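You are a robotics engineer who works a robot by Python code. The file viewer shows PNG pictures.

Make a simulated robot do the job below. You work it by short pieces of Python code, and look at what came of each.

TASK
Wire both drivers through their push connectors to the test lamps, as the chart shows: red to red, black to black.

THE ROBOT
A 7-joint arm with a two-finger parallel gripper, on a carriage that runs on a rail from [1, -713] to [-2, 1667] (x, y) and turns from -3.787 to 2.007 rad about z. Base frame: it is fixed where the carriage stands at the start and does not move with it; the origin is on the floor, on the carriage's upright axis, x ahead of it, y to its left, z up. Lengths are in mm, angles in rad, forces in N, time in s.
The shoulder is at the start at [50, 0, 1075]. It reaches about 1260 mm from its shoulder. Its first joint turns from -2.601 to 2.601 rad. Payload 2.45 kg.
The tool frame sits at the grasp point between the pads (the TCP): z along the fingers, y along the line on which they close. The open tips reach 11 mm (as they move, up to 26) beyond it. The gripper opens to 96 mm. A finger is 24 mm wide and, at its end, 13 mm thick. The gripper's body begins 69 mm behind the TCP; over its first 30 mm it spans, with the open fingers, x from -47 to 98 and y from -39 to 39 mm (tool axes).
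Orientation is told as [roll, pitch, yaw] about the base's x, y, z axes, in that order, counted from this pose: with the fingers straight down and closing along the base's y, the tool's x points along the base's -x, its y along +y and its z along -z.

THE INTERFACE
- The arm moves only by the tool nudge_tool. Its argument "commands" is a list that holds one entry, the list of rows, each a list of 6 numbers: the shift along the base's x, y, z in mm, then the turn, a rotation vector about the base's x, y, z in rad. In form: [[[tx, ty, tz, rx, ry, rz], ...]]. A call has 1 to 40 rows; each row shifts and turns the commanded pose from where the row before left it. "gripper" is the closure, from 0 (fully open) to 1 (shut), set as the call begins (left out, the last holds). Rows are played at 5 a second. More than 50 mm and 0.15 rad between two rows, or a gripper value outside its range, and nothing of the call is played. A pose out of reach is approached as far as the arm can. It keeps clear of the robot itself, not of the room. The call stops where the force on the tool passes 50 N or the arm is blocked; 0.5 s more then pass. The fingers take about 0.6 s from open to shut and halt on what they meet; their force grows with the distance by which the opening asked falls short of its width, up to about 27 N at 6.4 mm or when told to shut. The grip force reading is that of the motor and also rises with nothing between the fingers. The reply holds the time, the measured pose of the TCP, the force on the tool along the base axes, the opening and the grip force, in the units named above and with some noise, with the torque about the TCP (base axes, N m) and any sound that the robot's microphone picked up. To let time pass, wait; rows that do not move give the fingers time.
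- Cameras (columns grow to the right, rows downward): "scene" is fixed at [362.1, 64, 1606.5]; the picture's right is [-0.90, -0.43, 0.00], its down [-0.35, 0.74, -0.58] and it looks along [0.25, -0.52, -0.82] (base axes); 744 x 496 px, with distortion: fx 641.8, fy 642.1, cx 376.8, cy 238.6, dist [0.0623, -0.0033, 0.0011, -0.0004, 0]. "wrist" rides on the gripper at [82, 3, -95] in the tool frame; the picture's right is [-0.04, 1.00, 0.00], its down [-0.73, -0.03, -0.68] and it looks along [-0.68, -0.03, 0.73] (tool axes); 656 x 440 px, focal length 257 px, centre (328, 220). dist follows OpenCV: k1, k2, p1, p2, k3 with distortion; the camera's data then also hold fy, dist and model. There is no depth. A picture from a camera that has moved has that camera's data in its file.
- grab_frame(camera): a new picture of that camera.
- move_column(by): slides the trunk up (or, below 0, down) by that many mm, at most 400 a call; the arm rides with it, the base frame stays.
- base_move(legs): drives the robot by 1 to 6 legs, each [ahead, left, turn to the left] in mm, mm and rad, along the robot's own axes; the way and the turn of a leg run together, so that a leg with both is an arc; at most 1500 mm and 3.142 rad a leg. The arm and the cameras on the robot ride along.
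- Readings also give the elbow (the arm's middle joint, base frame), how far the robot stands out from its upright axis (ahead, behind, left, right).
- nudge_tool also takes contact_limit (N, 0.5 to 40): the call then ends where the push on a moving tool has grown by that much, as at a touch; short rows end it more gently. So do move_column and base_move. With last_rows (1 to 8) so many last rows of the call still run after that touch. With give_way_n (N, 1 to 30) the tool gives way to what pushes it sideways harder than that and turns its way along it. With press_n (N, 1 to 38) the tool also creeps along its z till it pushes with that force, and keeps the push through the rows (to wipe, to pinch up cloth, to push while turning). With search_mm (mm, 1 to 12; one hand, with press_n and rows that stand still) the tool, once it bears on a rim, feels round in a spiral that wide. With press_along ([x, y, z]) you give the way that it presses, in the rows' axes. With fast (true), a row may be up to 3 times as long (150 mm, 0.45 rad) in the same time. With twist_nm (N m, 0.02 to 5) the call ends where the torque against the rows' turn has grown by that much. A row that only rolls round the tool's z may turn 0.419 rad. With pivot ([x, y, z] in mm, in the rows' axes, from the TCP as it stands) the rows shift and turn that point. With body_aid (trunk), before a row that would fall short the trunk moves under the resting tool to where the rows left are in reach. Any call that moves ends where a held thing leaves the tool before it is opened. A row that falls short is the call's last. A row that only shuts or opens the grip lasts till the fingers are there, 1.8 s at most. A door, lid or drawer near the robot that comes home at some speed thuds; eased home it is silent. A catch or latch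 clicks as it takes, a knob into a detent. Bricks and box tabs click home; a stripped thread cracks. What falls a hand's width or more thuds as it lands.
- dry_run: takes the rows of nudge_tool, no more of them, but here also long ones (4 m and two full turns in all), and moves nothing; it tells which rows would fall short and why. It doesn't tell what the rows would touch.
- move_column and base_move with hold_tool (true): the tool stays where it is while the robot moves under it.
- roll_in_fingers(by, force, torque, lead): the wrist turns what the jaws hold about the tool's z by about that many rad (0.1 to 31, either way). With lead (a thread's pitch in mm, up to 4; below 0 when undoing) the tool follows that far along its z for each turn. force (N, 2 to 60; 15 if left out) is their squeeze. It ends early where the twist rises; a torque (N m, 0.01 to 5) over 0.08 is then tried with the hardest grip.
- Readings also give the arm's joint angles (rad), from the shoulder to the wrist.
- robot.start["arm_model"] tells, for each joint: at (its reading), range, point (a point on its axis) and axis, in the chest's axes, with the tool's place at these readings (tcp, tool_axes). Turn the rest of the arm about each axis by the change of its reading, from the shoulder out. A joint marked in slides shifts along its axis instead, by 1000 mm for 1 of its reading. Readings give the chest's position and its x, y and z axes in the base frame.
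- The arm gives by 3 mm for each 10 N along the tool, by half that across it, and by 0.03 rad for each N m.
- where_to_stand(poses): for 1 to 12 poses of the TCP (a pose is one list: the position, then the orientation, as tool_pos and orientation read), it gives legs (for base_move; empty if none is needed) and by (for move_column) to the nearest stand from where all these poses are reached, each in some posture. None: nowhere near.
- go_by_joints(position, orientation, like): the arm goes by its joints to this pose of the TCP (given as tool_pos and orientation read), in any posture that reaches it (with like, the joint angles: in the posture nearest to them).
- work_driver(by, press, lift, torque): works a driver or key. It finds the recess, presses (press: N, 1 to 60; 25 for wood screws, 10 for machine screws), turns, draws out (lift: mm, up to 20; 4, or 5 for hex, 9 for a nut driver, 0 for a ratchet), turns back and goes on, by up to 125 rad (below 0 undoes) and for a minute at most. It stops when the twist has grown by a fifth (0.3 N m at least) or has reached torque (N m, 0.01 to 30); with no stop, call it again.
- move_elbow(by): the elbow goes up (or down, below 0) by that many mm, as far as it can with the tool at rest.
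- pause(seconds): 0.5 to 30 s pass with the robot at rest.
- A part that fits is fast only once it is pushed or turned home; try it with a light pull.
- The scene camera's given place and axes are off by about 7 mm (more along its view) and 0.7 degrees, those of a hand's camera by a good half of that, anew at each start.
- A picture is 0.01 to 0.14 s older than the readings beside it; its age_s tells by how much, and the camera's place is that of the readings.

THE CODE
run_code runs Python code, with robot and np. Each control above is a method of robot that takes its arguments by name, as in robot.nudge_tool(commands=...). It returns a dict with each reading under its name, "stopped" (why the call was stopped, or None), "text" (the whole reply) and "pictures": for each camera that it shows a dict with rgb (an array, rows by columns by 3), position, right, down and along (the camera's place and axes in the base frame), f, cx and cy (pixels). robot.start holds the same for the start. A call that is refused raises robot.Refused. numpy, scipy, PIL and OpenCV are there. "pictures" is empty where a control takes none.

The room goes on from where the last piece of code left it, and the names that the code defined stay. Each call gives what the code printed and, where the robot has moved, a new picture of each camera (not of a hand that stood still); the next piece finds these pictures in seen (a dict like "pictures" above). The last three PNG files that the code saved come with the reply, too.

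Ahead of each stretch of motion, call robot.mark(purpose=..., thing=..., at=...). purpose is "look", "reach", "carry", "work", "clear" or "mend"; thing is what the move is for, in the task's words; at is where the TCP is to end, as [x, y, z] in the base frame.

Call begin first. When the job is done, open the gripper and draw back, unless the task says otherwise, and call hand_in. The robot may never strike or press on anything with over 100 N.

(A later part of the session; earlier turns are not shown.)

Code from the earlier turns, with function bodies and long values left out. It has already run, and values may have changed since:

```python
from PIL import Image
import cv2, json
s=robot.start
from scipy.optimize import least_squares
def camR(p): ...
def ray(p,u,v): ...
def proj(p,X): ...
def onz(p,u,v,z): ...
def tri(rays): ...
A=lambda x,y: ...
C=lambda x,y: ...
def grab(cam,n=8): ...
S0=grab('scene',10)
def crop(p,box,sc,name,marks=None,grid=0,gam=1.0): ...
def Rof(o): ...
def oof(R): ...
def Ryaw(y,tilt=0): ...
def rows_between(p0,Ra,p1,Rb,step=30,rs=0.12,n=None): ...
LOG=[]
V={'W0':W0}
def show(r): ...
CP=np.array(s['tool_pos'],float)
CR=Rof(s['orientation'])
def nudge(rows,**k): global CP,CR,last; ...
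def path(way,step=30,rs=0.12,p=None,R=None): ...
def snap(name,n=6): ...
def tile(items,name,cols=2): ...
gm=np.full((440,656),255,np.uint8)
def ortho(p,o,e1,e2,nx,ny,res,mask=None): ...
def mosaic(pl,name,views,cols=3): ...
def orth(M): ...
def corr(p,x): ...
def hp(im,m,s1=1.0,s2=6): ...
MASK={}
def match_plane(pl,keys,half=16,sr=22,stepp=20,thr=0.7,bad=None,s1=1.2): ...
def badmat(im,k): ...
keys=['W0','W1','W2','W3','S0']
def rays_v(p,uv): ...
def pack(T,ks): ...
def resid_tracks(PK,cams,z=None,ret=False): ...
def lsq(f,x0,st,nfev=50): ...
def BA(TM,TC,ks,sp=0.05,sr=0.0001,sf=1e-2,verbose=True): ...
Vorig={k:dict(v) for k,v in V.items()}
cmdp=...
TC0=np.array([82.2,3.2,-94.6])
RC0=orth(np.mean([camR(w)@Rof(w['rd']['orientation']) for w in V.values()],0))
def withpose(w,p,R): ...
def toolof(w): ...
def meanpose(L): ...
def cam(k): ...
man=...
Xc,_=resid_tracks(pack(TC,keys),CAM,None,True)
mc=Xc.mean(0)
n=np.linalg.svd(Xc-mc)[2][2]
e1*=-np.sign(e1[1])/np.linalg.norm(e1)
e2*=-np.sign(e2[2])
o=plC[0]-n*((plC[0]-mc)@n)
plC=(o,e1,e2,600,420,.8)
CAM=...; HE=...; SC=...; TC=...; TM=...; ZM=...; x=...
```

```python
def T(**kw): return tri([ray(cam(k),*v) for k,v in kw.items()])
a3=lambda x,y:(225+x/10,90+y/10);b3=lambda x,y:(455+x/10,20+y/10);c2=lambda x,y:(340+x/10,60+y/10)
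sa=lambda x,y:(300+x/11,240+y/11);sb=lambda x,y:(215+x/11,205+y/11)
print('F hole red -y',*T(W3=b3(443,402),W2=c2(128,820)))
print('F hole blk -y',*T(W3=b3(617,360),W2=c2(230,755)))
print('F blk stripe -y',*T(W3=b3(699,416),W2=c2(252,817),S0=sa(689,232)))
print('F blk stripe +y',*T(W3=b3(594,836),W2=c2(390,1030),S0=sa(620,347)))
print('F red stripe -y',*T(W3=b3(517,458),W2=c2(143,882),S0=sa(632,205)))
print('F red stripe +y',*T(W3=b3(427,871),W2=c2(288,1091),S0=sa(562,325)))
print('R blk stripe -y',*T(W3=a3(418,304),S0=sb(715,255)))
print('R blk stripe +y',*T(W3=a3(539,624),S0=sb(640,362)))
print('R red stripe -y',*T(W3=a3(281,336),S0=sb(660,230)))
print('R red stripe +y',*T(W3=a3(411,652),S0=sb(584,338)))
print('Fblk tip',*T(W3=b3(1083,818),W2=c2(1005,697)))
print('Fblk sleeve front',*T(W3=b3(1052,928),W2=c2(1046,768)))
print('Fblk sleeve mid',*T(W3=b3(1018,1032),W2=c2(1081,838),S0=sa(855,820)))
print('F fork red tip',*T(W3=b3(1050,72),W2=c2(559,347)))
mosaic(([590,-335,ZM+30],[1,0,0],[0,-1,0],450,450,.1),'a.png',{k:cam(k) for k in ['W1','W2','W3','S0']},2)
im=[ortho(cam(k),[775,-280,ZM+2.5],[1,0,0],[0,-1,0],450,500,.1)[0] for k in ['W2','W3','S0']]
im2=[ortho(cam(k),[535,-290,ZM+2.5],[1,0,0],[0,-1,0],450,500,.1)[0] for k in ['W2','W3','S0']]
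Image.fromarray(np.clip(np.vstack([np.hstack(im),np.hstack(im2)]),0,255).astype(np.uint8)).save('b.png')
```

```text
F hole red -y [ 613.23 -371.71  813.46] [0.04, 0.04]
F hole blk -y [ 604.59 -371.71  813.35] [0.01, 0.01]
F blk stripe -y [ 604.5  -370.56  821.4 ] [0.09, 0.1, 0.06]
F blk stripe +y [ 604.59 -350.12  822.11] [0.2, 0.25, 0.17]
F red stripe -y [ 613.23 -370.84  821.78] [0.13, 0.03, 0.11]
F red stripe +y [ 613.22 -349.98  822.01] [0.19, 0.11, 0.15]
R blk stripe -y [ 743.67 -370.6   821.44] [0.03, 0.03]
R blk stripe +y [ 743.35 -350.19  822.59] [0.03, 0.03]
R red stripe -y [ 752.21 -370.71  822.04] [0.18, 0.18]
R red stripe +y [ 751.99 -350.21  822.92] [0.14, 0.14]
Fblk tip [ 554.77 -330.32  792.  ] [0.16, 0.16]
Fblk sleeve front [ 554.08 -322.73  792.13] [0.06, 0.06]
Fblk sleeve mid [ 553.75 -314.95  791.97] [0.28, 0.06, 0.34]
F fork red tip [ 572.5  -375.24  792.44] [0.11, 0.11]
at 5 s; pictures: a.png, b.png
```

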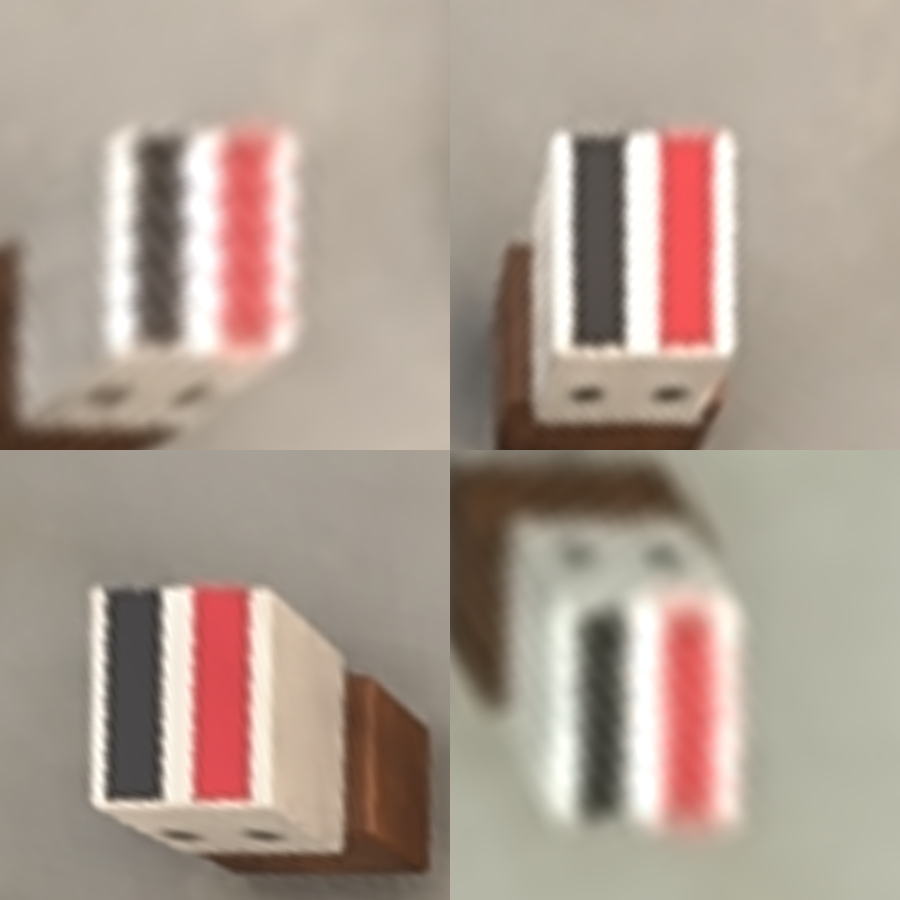

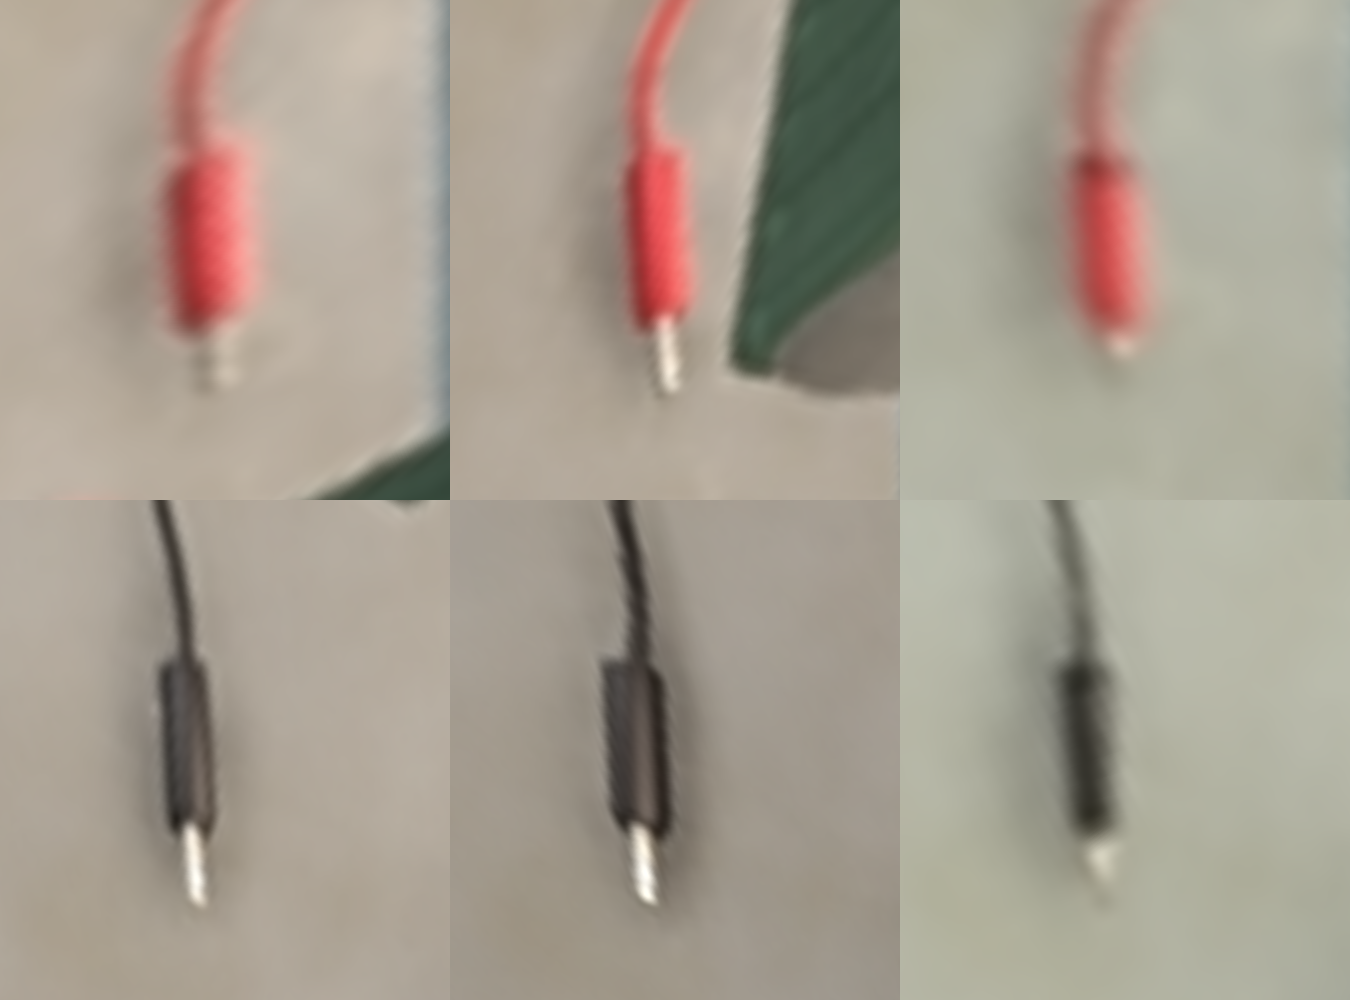

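```python
tip=np.array([797.0,-319.3]);yaw=1.655
g=tip+22.5*np.array([np.cos(yaw),np.sin(yaw)]);print(g)
robot.mark(purpose='reach',thing="rear driver's red wire",at=[g[0],g[1],816])
nudge(path([([775,-307,850],Ryaw(1.6),25),([g[0],g[1]+1,830],Ryaw(yaw),15)]),gripper=0.82)
w=snap('W4');crop(w,(240,60,420,240),6,'a.png',grid=10)
```

```text
[ 795.11 -296.88]
t 6.7 pos [794.0, -296.9, 830.7] ori [0.004, 0.0, 1.65] F [0.4, 0.7, -0.3] T [-0.04, -0.01, 0.02] w 17.6 g 0.1 stop None
   > joints allow a turn about the tool's z of: [4.887, -0.873]
   cmd [ 795.11 -295.88  830.  ] [0.0, 0.0, 1.655]
at 7 s; pictures: scene, wrist, a.png
```

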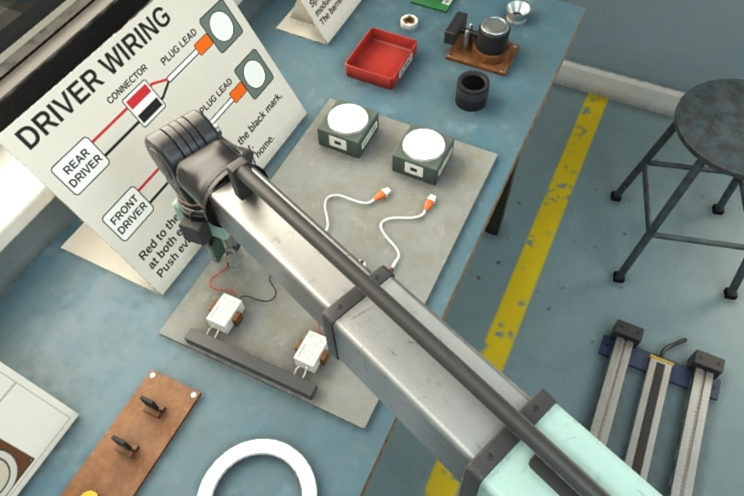

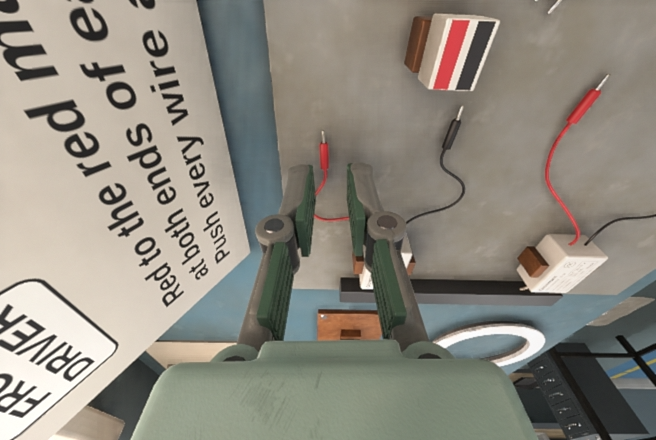

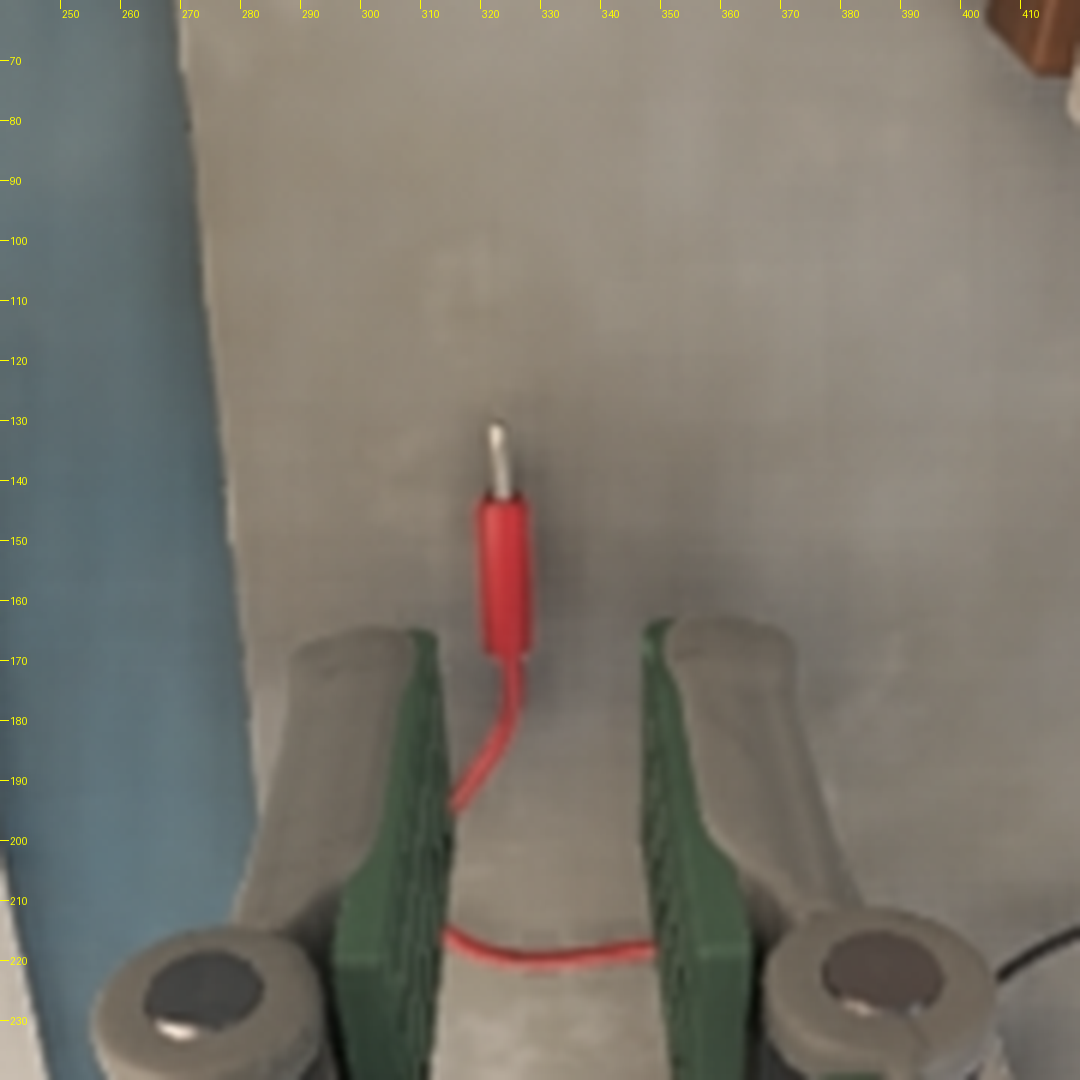

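```python
Xc,_=resid_tracks(pack(TC,keys),CAM,None,True)
sel=np.ones(len(Xc),bool)
for it in range(6):
    mc=Xc[sel].mean(0);n=np.linalg.svd(Xc[sel]-mc)[2][2];dd=(Xc-mc)@n;sel=abs(dd)<max(.4,2*np.std(dd[sel]))
print(mc,n,np.std(dd[sel]),sel.sum())
e1=np.cross(n,[0,0,1]);e1*=-np.sign(e1[1])/np.linalg.norm(e1);e2=np.cross(n,e1);e2*=-np.sign(e2[2])
plC=(plC[0]-n*((plC[0]-mc)@n),e1,e2,600,420,.8);plM=([470,-150,ZM],[1,0,0],[0,-1,0],480,700,.8)
gn=np.full((440,656),255,np.uint8)
cv2.fillPoly(gn,[np.array([(280,160),(380,156),(392,205),(415,215),(435,338),(510,360),(545,440),(120,440),(160,360),(232,340),(250,220),(270,208)])],0)
def build_ref(ks):
    out={}
    for nm,pl,bad in (('M',plM,badmat),('C',plC,None)):
        o,e1,e2,nx,ny,res=pl;I,J=np.meshgrid(np.arange(nx),np.arange(ny))
        X=np.array(o,float)+I[...,None]*res*np.array(e1,float)+J[...,None]*res*np.array(e2,float);nn=np.cross(e1,e2)
        S=np.zeros((ny,nx));Wt=np.zeros((ny,nx))
        for k in ks:
            c=cam(k);im,m=ortho(c,*pl,mask=None if k[0]=='S' else MASK.get(k,gm))
            if bad: m&=~bad(im,k)
            if nm=='C': m&=(X[...,2]>ZM+3)&(X[...,1]<-222)&(X[...,1]>-620)
            else: m&=(X[...,0]>503)&(X[...,0]<815)&(X[...,1]<-165)&(X[...,1]>-675)
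            dep=(X-c['position'])@c['along'];den=c['f']**2*abs((c['position']-o)@nn)/np.maximum(dep,30)**3
            wt=np.minimum(den,1.5)**1.5*np.clip(cv2.distanceTransform(m.astype(np.uint8),cv2.DIST_L2,3)/8,0,1)
            S+=hp(im,m,1.2)*wt;Wt+=wt
        out[nm]=((S/(Wt+1e-9)).astype(np.float32),Wt>1e-3,pl,bad)
    return out
REF=build_ref(keys)
def corresp(c,mask,sr=8,half=13,stepp=13):
    XX=[];UU=[];kind=[]
    for nm,(ref,rm,pl,bad) in REF.items():
        o,e1,e2,nx,ny,res=pl;im,m=ortho(c,*pl,mask=mask)
        if bad:
            med=cv2.medianBlur(np.clip(im,0,255).astype(np.uint8),31).astype(np.float32)
            b=(abs(im-med).max(2)>22)|(im[...,2]>im[...,0]+8)|(im.mean(2)<60);m&=~(cv2.dilate(b.astype(np.uint8),np.ones((3,3),np.uint8))>0)
        m&=rm;h=hp(im,m,1.2);P=lambda i,j:np.array(o,float)+i*res*np.array(e1,float)+j*res*np.array(e2,float)
        for j in range(half+sr,ny-half-sr,stepp):
            for i in range(half+sr,nx-half-sr,stepp):
                if not m[j-half:j+half+1,i-half:i+half+1].all(): continue
                Tm=h[j-half:j+half+1,i-half:i+half+1]
                gy,gx=np.gradient(Tm);ev=np.linalg.eigvalsh([[np.mean(gx*gx),np.mean(gx*gy)],[np.mean(gx*gy),np.mean(gy*gy)]])
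                if ev[0]<0.25*ev[1] or ev[0]<(5e-7 if nm=='M' else 2e-4): continue
                cc=cv2.matchTemplate(ref[j-half-sr:j+half+sr+1,i-half-sr:i+half+sr+1],Tm,cv2.TM_CCOEFF_NORMED)
                y,x=np.unravel_index(cc.argmax(),cc.shape)
                if cc[y,x]<.75 or min(x,y)==0 or max(x,y)==2*sr: continue
                n=cc[y-1:y+2,x-1:x+2];g=np.array([n[1,2]-n[1,0],n[2,1]-n[0,1]])/2;hxy=(n[2,2]+n[0,0]-n[0,2]-n[2,0])/4
                d=-np.linalg.solve(np.array([[n[1,2]+n[1,0]-2*n[1,1],hxy],[hxy,n[2,1]+n[0,1]-2*n[1,1]]]),g)
                if abs(d).max()>1: continue
                XX.append(P(i+x-sr+d[0],j+y-sr+d[1]));UU.append(proj(c,P(i,j)));kind.append(nm)
    return np.array(XX),np.array(UU),kind
def locate(k,mask=None,verbose=True):
    mask=gn if mask is None else mask;MASK[k]=mask
    w=V[k];rd=w['rd']
    if k not in Vorig:
        Vorig[k]=w;V[k]=w=withpose(w,*meanpose([toolof(w),(np.array(rd['tool_pos']),Rof(rd['orientation']))]))
    c0=corr(w,HE);c=c0
    for it in range(2):
        X,U,kind=corresp(c,mask)
        def f(x):
            r=(np.atleast_2d(proj(corr(c0,x),X))-U).ravel()/.2 if len(X) else np.zeros(0)
            return np.r_[np.sign(r)*np.sqrt(np.log1p(r*r/4)*4),x/np.r_[[1.]*3,[.003]*3]]
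        def f0(x):
            r=(np.atleast_2d(proj(corr(c0,x),X))-U).ravel()/.5 if len(X) else np.zeros(0)
            return np.r_[np.sign(r)*np.sqrt(2*(np.sqrt(1+r*r)-1)),x/np.r_[[2.]*3,[.005]*3]]
        st=[1e-3]*3+[3e-6]*3;o,_=lsq(f0,np.zeros(6),st);o,sd=lsq(f,o.x,st);c=corr(c0,o.x)
    CAM[k]=c
    if verbose: print(k,'n',kind.count('M'),kind.count('C'),'res',np.median(np.linalg.norm(proj(c,X)-U,axis=1)).round(2),'corr',o.x[:3],o.x[3:]*1e3,'sd',sd[:3],sd[3:]*1e3)
    return c
# hand-eye in tool axes
def handcam():
    q=corr(withpose({'f':257.,'cx':328.,'cy':220.},np.zeros(3),np.eye(3)),HE);return q
HC=handcam()
def vtool(k):
    c=CAM[k];R=camR(c).T@camR(HC);return c['position']-R@HC['position'],R
locate('W4');p,R=vtool('W4');print(p,oof(R)*1e3,'cmd',CP)
for k in keys[:4]: print(k,vtool(k)[0]-cmdp[k][0],(oof(vtool(k)[1])-oof(cmdp[k][1]))*1e3)
def onax(p,u,v,ax,val):
    o,d=ray(p,u,v); return o+d*(val-o[ax])/d[ax]
print('narrow',onax(HC,313,165.5,2,26),onax(HC,347,163.5,2,26),onax(HC,315.7,200,2,26),onax(HC,346.8,199,2,26))
print('open',onax(HC,230.5,185,2,11),onax(HC,433,177.5,2,11),onax(HC,243,220,2,11),onax(HC,422,213,2,11))
for nm,uv in (('tip',(322.5,130)),('front',(323.7,143.3)),('rear',(324.6,168.5))):
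    X=onz(cam('W4'),*uv,ZM+2.4);print(nm,X,R.T@(X-p))
tile([(V['W3'],(195,170,255,230),10),(V['W3'],(410,165,470,225),10),(V['W4'],(300,120,360,180),10),(V['W4'],(400,5,505,105),5.7)],'a.png')
```

```text
[ 882.39 -388.48  846.19] [-0.87  0.02  0.5 ] 0.14736767817509921 179
W4 n 68 76 res 0.15 corr [ 0.63  1.27 -0.48] [-0.24  0.39  0.16] sd [0.04 0.04 0.01] [0.28 0.18 0.12]
[ 793.52 -296.75  831.44] [   4.35    0.25 1650.02] cmd [ 795.11 -295.88  830.  ]
W0 [-0.38 -0.29 -0.25] [-0.8   0.23 -1.05]
W1 [-0.43 -1.45  0.24] [ 1.9  -0.83 -2.23]
W2 [ 0.53 -1.48  1.15] [ 1.39 -1.21 -3.02]
W3 [-1.15 -1.25  0.76] [ 4.71  1.17 -1.61]
narrow [ 9.24 -7.41 26.  ] [ 9.7  10.91 26.  ] [-14.33  -7.73  26.  ] [-14.33  10.95  26.  ]
open [  8.64 -48.38  11.  ] [ 8.95 52.22 11.  ] [-15.26 -48.46  11.  ] [-14.06  51.53  11.  ]
tip [ 796.9  -319.47  791.96] [22.9  -1.74 39.47]
front [ 796.06 -311.82  791.96] [15.22 -1.51 39.47]
rear [ 795.11 -295.63  791.96] [-1.   -1.85 39.47]
at 7 s; pictures: a.png
```

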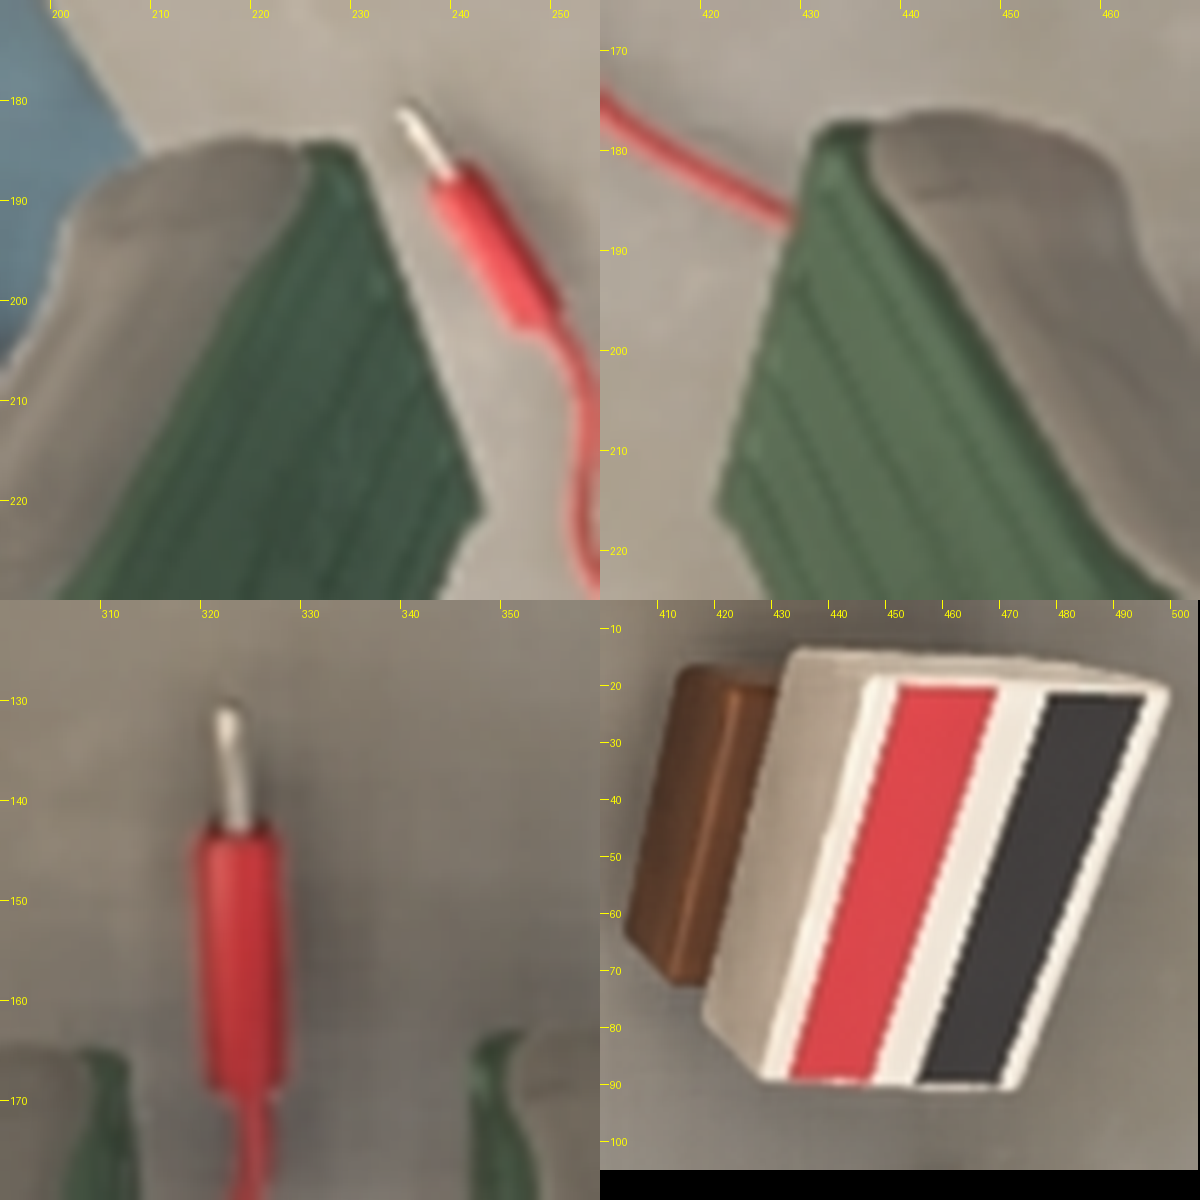

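```python
FY=1.65
rows=[[1.67,.13,-7,0,0,0]]*2+[[0,0,-1,0,0,0]]*10
print('from',CP)
r=nudge(rows,contact_limit=2.5)
w=snap('W5');locate('W5');p,R=vtool('W5');print(p,oof(R)*1e3)
crop(w,(280,120,380,220),10,'a.png',grid=10)
```

```text
from [ 795.11 -295.88  830.  ]
t 9.3 pos [798.8, -297.8, 812.6] ori [0.002, 0.0, 1.651] F [0.6, -0.3, 0.7] T [-0.02, -0.01, -0.05] w 17.6 g 0.0 stop stopped in row 9: the force on the tool changed by as much as was asked; the commanded pose now lies on the row's line, as far along as the tool got
   > joints allow a turn about the tool's z of: [4.887, -0.873]
   > stopped in row 9: the force on the tool changed by as much as was asked; the commanded pose now lies on the row's line, as far along as the tool got
   cmd [ 798.45 -295.62  806.  ] [0.0, 0.0, 1.655]
W5 n 47 66 res 0.1 corr [ 0.46  1.61 -0.28] [ 0.56  1.04 -0.1 ] sd [0.05 0.05 0.02] [0.32 0.25 0.14]
[ 797.97 -296.71  813.17] [   3.56   -0.43 1650.94]
at 9 s; pictures: scene, wrist, a.png
```

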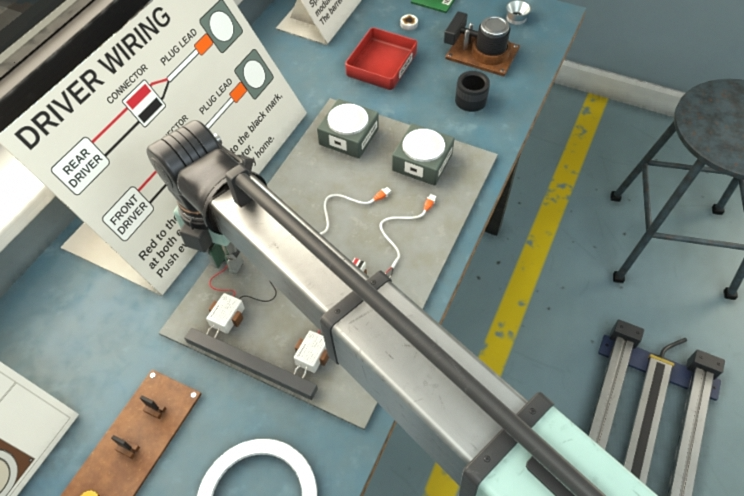

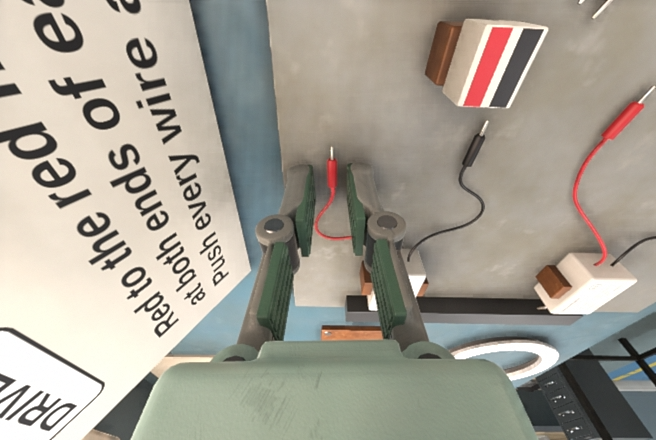

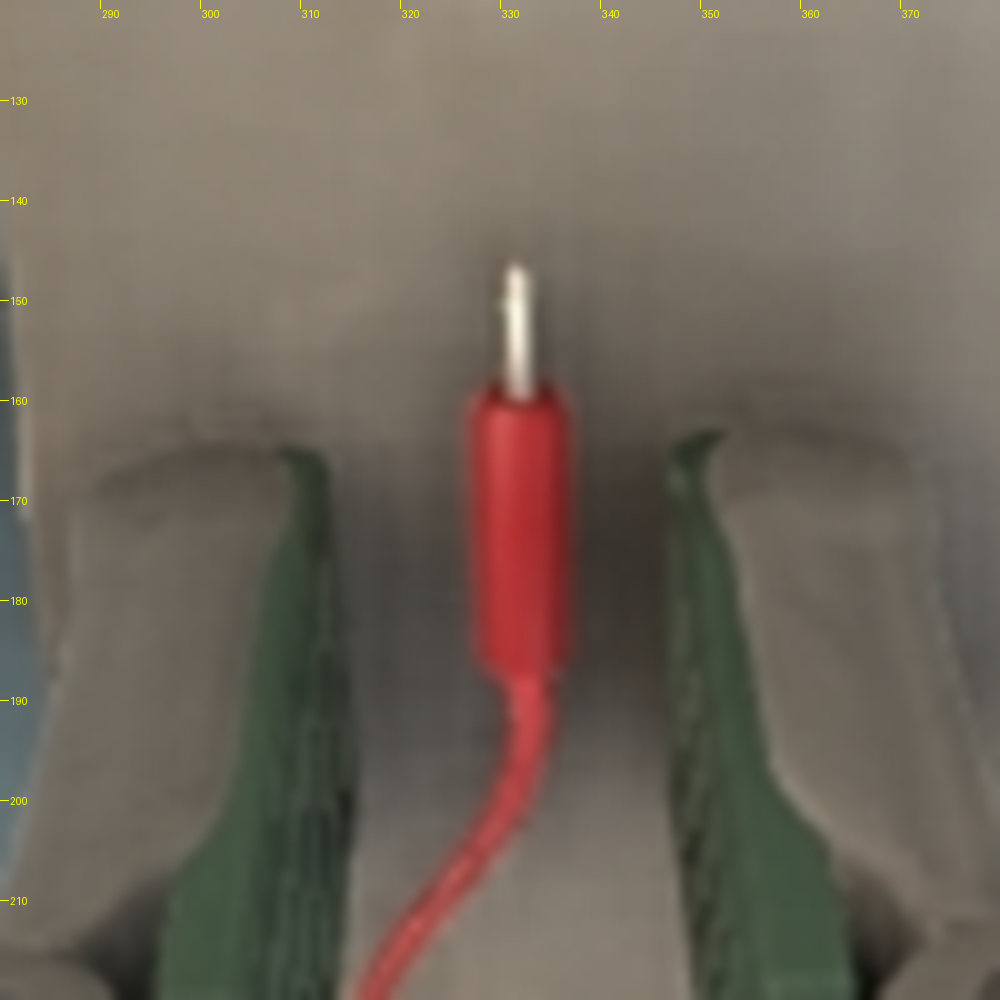

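```python
def sync(k):
    global CP,CR
    CP,CR=vtool(k);return CP.copy(),CR.copy()
def look(k,n=6):
    snap(k,n);locate(k);p,R=sync(k);print('   vis',p,np.round(oof(R),4).tolist());return p,R
sync('W5')
r=nudge([[0,0,.3,0,0,0],[0]*6,[0]*6,[0]*6],gripper=1.0)
p,R=look('W6')
crop(V['W6'],(295,130,365,200),14,'a.png',grid=10)
```

```text
t 10.4 pos [798.8, -297.8, 812.6] ori [0.002, 0.0, 1.651] F [0.5, -0.3, 0.4] T [0.0, 0.01, -0.02] w 5.1 g 25.6 stop None
   > mean force: [0.11, -0.03, 0.04]
   > joints allow a turn about the tool's z of: [4.887, -0.873]
   cmd [ 797.97 -296.71  813.47] [0.0036, -0.0004, 1.6509]
W6 n 48 66 res 0.11 corr [ 0.51  1.63 -0.28] [0.77 0.78 0.04] sd [0.05 0.04 0.02] [0.31 0.25 0.14]
   vis [ 797.95 -296.71  813.17] [0.0035, -0.0002, 1.6507]
at 10 s; pictures: scene, wrist, a.png
```

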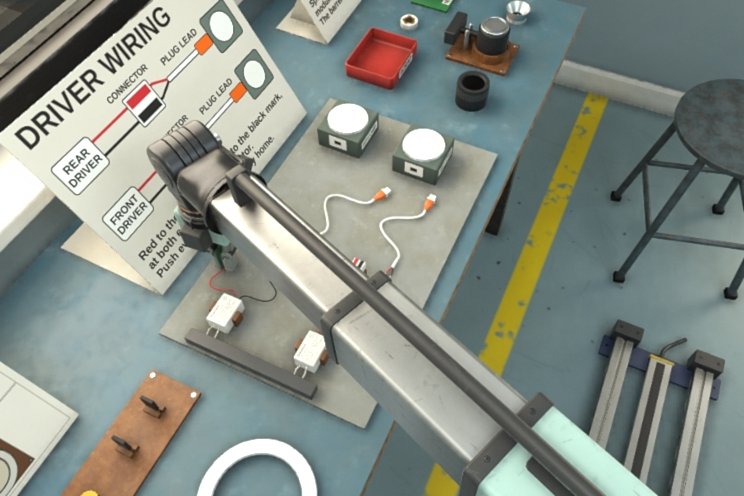

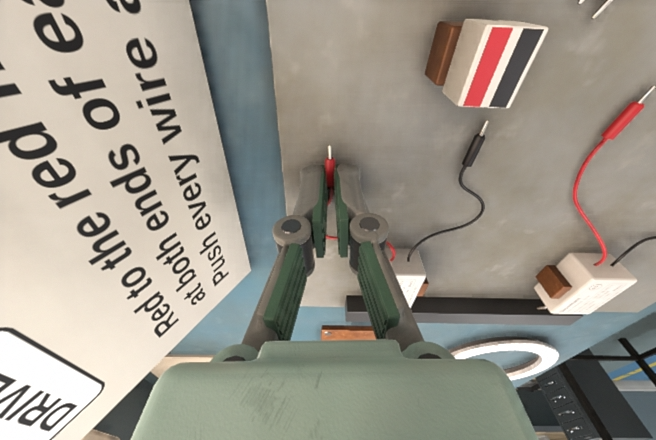

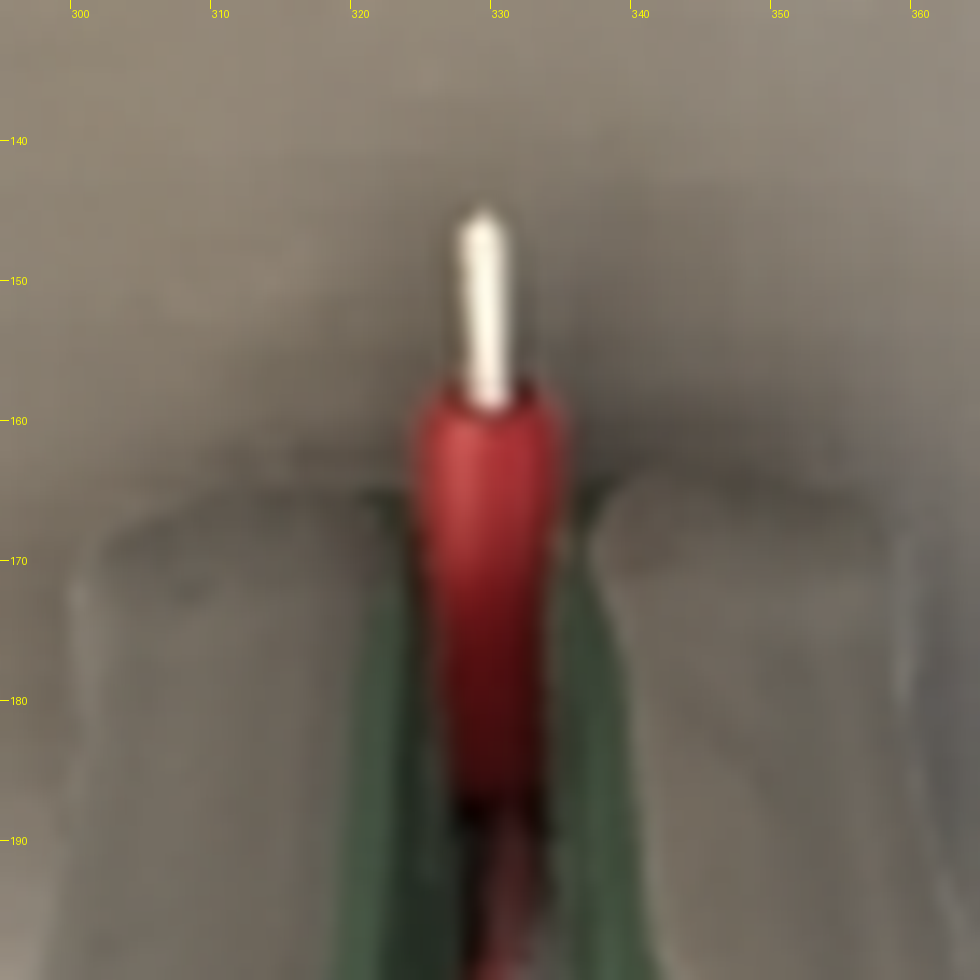

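```python
TIP=R.T@(onz(cam('W6'),329.4,144.9,ZM+2.5)-p);FR=R.T@(onz(cam('W6'),329.9,159.3,ZM+2.5)-p);print(TIP,FR)
q4=lambda x,y:(400+(x-600)/5.7,5+(y-600)/5.7)
print('R red -y',*T(W3=a3(281,336),W4=q4(949,686)));print('R red +y',*T(W3=a3(411,652),W4=q4(829,1079)))
print('R blk -y',*T(W3=a3(418,304),W4=q4(1097,693)));print('R blk +y',*T(W3=a3(539,624),W4=q4(957,1083)))
print('R holes -y',onax(cam('W3'),*a3(301,266),1,-371.7),onax(cam('W3'),*a3(433,235),1,-371.7))
for uv in (sa(560,365),sa(617,388),sb(588,382),sb(641,405)): print('+y hole',onax(cam('S0'),*uv,1,-349.3))
def orthos(ks,o,e1,e2,nx,ny,res,name,cols=3,marks=()):
    ims=[np.ascontiguousarray(np.clip(ortho(cam(k) if isinstance(k,str) else k,o,e1,e2,nx,ny,res)[0],0,255).astype(np.uint8)) for k in ks]
    for im in ims:
        for m in marks:
            d=np.array(m)-o;cv2.drawMarker(im,(int(round(d@e1/res)),int(round(d@e2/res))),(0,255,255),0,9)
    while len(ims)%cols: ims.append(ims[0]*0)
    Image.fromarray(np.vstack([np.hstack(ims[i:i+cols]) for i in range(0,len(ims),cols)])).save(name)
orthos(['W3','W4','W6'],[730,-340,821.8],[1,0,0],[0,-1,0],400,400,.1,'a.png')
for rows,k,r in LOG: print(r['joint angles'],r['chest position'])
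```

```text
[23.16  1.99 21.11] [15.32  1.93 21.11]
R red -y [ 752.23 -370.6   821.5 ] [0.03, 0.03]
R red +y [ 752.3  -349.77  821.74] [0.07, 0.07]
R blk -y [ 743.62 -370.63  821.51] [0.0, 0.0]
R blk +y [ 743.61 -349.83  821.66] [0.06, 0.06]
R holes -y [ 752.26 -371.7   813.47] [ 743.73 -371.7   813.38]
+y hole [ 613.45 -349.3   812.94]
+y hole [ 605.01 -349.3   812.97]
+y hole [ 752.61 -349.3   813.24]
+y hole [ 744.29 -349.3   812.8 ]
[0.761, 1.723, 0.096, 0.115, 0.002, -1.724, -1.21] [-0.3, -0.4, 1074.8]
[0.592, 1.625, 0.108, 0.127, 0.002, -1.625, -1.59] [-0.3, -0.4, 1074.8]
[0.475, 1.593, 0.134, 0.154, -0.002, -1.597, -1.873] [-0.4, -0.4, 1074.8]
[0.38, 1.536, 0.162, 0.18, -0.002, -1.539, -2.03] [-0.4, -0.4, 1074.8]
[0.379, 1.513, 0.166, 0.183, 0.0, -1.517, -2.028] [-0.4, -0.4, 1074.8]
[0.379, 1.513, 0.166, 0.183, 0.0, -1.517, -2.028] [-0.4, -0.4, 1074.8]
at 10 s; pictures: a.png
```

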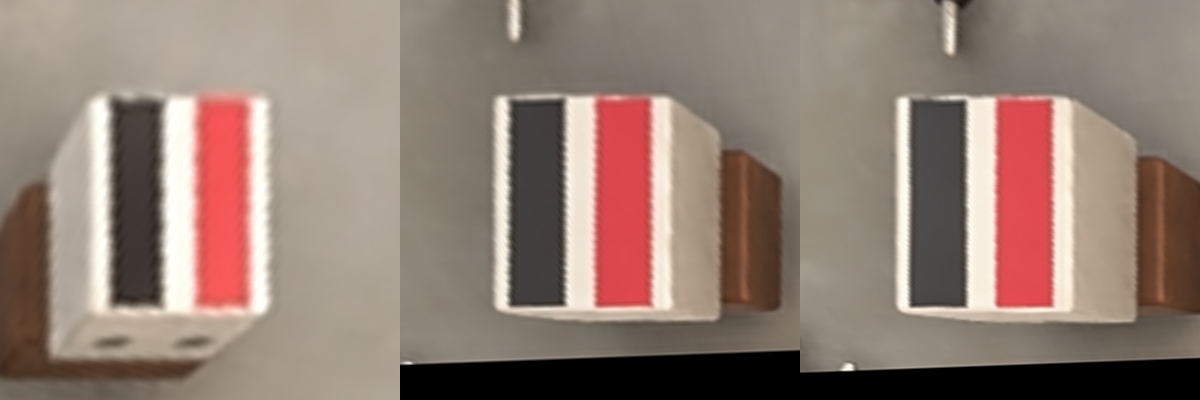

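```python
HZ=813.45;YP=-349.1;YM=-371.3
HX={'Rr':752.27,'Rb':743.62,'Fr':613.23,'Fb':604.57}
Rt=Ryaw(np.pi/2);tgt=np.array([HX['Rr'],YP+5.5,HZ])-Rt@TIP
robot.mark(purpose='carry',thing="rear driver's red wire",at=list(tgt))
r=nudge(path([(CP+[-3,0,14],CR,8),(tgt+[10,8,0],Ryaw(1.59),12),(tgt,Rt,6)])+[[0]*6])
p,R=look('W7');print('tip',p+R@TIP,'pred px',proj(HC,TIP))
crop(V['W7'],(285,85,385,185),10,'a.png',grid=10,marks=[proj(HC,TIP),proj(HC,FR),proj(cam('W7'),[HX['Rr'],YP,HZ]),proj(cam('W7'),[HX['Rr'],-349.8,821.6]),proj(cam('W7'),[HX['Rr'],-370.6,821.6])])
```

```text
t 12.6 pos [754.9, -321.2, 834.6] ori [0.0, -0.002, 1.575] F [-0.4, -0.2, 0.0] T [0.01, 0.0, 0.03] w 5.1 g 25.1 stop None
   > joints allow a turn about the tool's z of: [4.887, -0.873]
   cmd [ 754.26 -320.44  834.56] [0.0, 0.0, 1.5708]
W7 n 96 75 res 0.15 corr [0.5  0.76 0.16] [0.4  0.58 0.15] sd [0.04 0.05 0.01] [0.26 0.14 0.09]
   vis [ 754.18 -320.49  835.07] [-0.0002, -0.0007, 1.5749]
tip [ 752.29 -343.64  813.94] pred px [329.4 144.9]
at 13 s; pictures: scene, wrist, a.png
```

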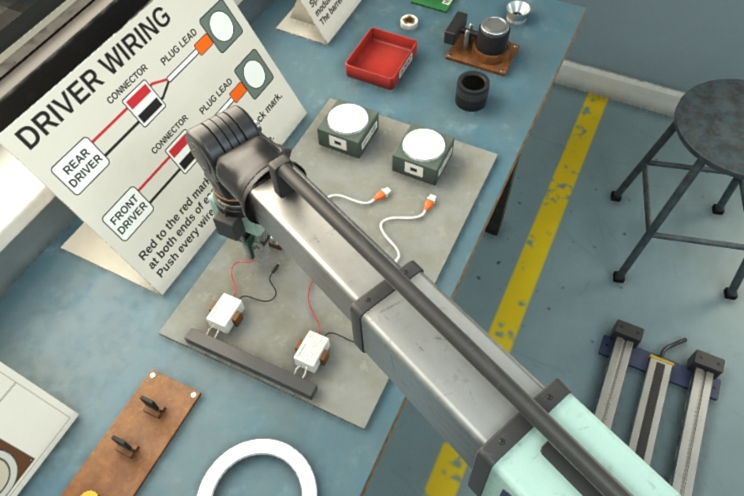

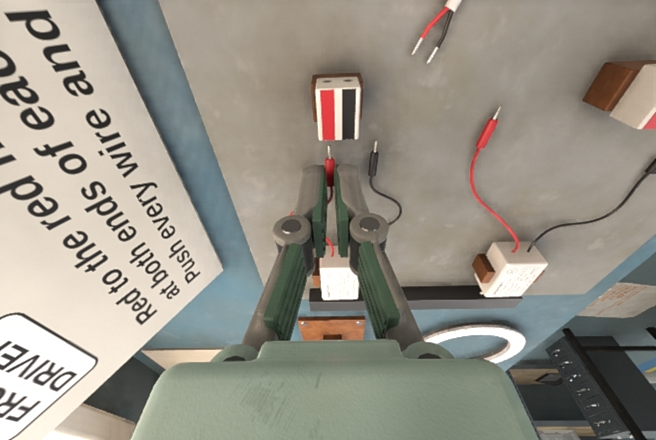

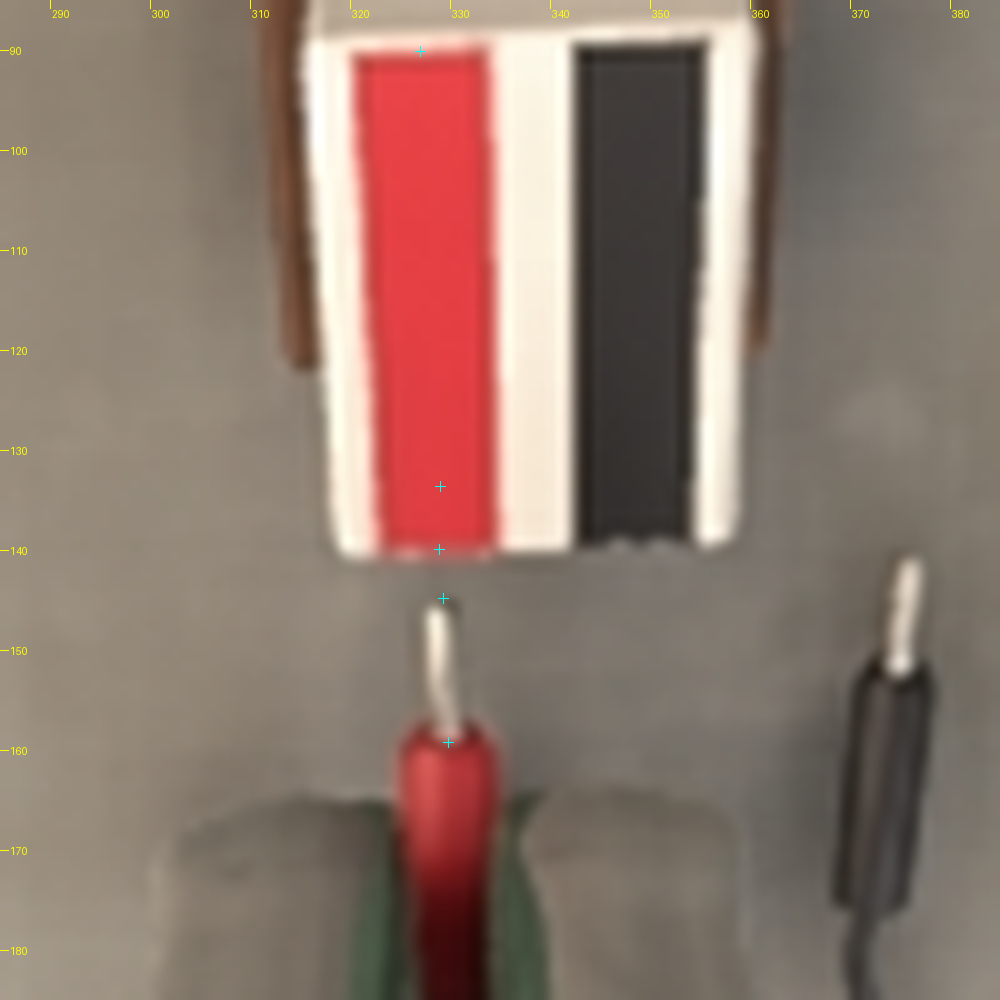

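```python
robot.mark(purpose='work',thing="rear driver's red wire",at=list(CP+[0,-14,-.4]))
r=nudge([[0,-2,-.4,0,0,0]]+[[0,-1.5,0,0,0,0]]*9,contact_limit=8)
p,R=look('W8');print('tip',p+R@TIP,'sleeve front',p+R@FR)
crop(V['W8'],(285,95,385,195),10,'a.png',grid=10,marks=[proj(HC,TIP),proj(HC,FR),proj(cam('W8'),[HX['Rr'],YM,HZ]),proj(cam('W8'),[HX['Rb'],YM,HZ])])
```

```text
t 15.0 pos [753.9, -333.9, 834.1] ori [-0.002, -0.004, 1.576] F [0.4, 6.5, -0.2] T [0.12, 0.03, -0.01] w 5.1 g 25.5 stop None
   > joints allow a turn about the tool's z of: [4.887, -0.873]
   > heard: snap
   cmd [ 754.18 -335.99  834.67] [-0.0002, -0.0007, 1.5749]
W8 n 93 85 res 0.13 corr [-0.24  0.43  0.36] [ 0.07 -0.38 -0.82] sd [0.04 0.04 0.01] [0.24 0.14 0.09]
   vis [ 753.96 -333.34  834.11] [-0.0034, -0.0041, 1.5768]
tip [ 752.18 -356.42  812.9 ] sleeve front [ 752.19 -348.58  812.93]
at 15 s; pictures: scene, wrist, a.png
```

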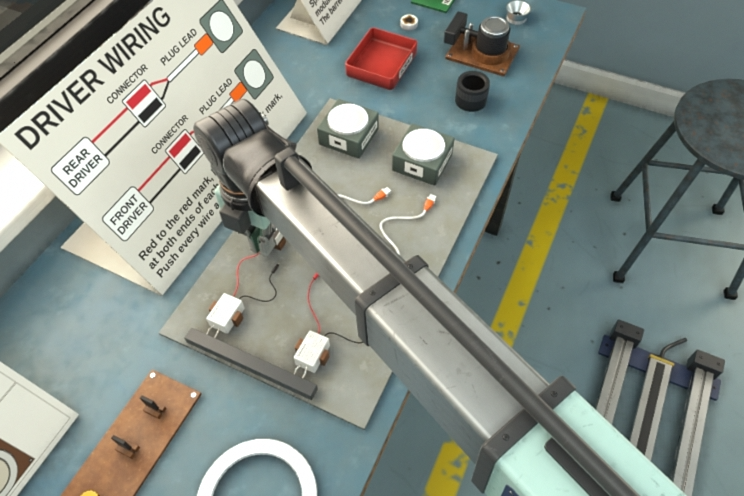

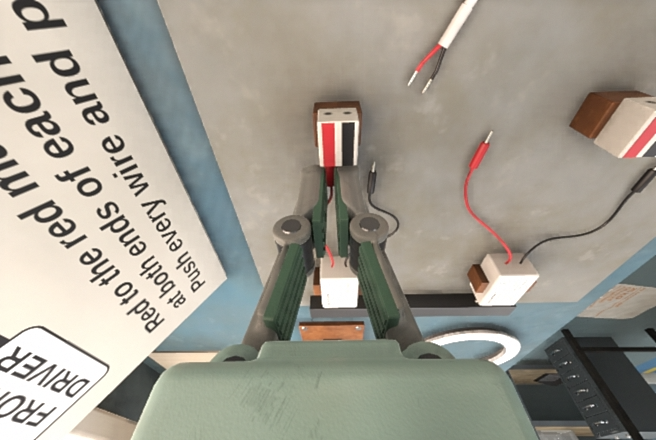

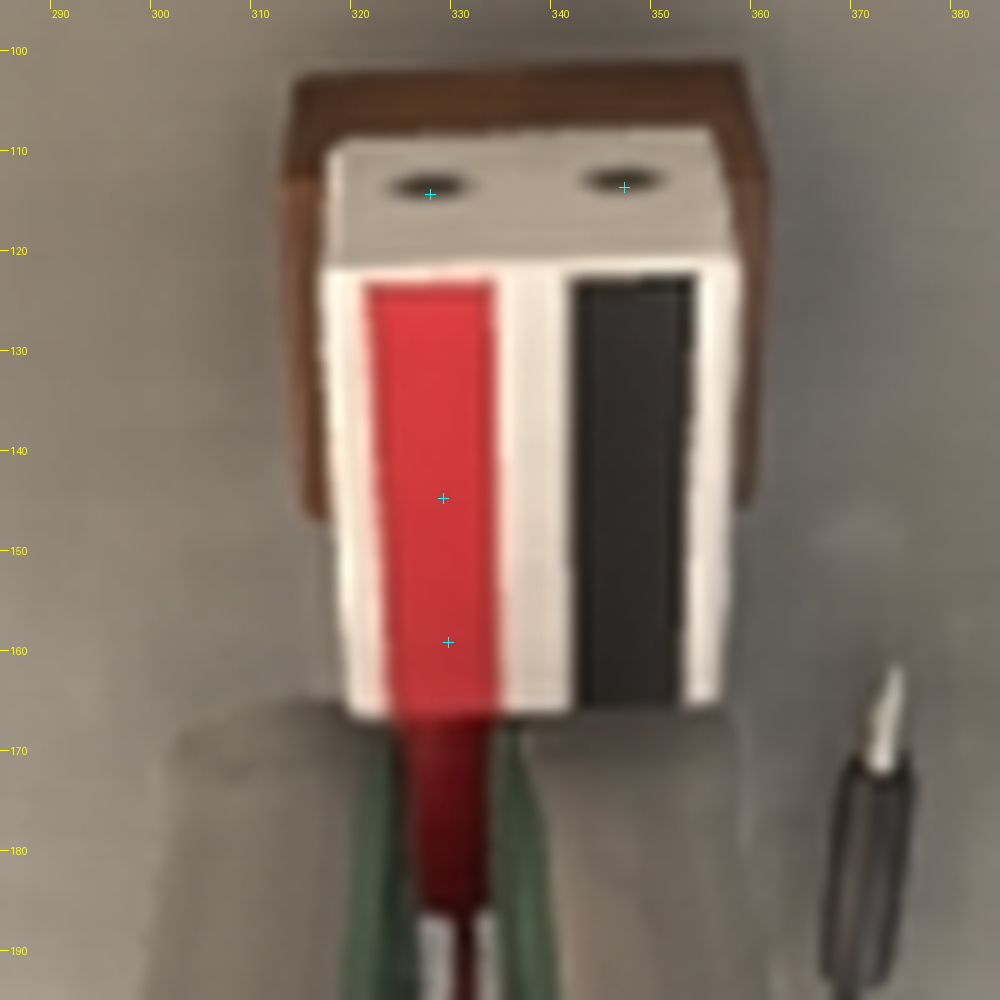

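```python
r=nudge([[0,1.4,0,0,0,0]]*3+[[0]*6]*3)
p,R=look('W9');print('tip',p+R@TIP,'sleeve front',p+R@FR)
```

```text
t 16.3 pos [754.0, -333.7, 834.0] ori [-0.003, 0.005, 1.574] F [-2.2, -2.8, -0.6] T [-0.07, 0.04, -0.02] w 5.1 g 24.8 stop None
   > mean force: [-1.26, -1.52, -0.48]
   > joints allow a turn about the tool's z of: [4.887, -0.873]
   cmd [ 753.96 -329.14  834.11] [-0.0034, -0.0041, 1.5768]
W9 n 90 84 res 0.12 corr [-0.02  1.05  0.09] [0.62 0.52 0.5 ] sd [0.04 0.05 0.01] [0.25 0.15 0.09]
   vis [ 754.05 -333.27  833.96] [-0.0016, 0.0052, 1.5738]
tip [ 752.16 -356.54  812.97] sleeve front [ 752.19 -348.7   812.93]
at 16 s; pictures: scene, wrist
```

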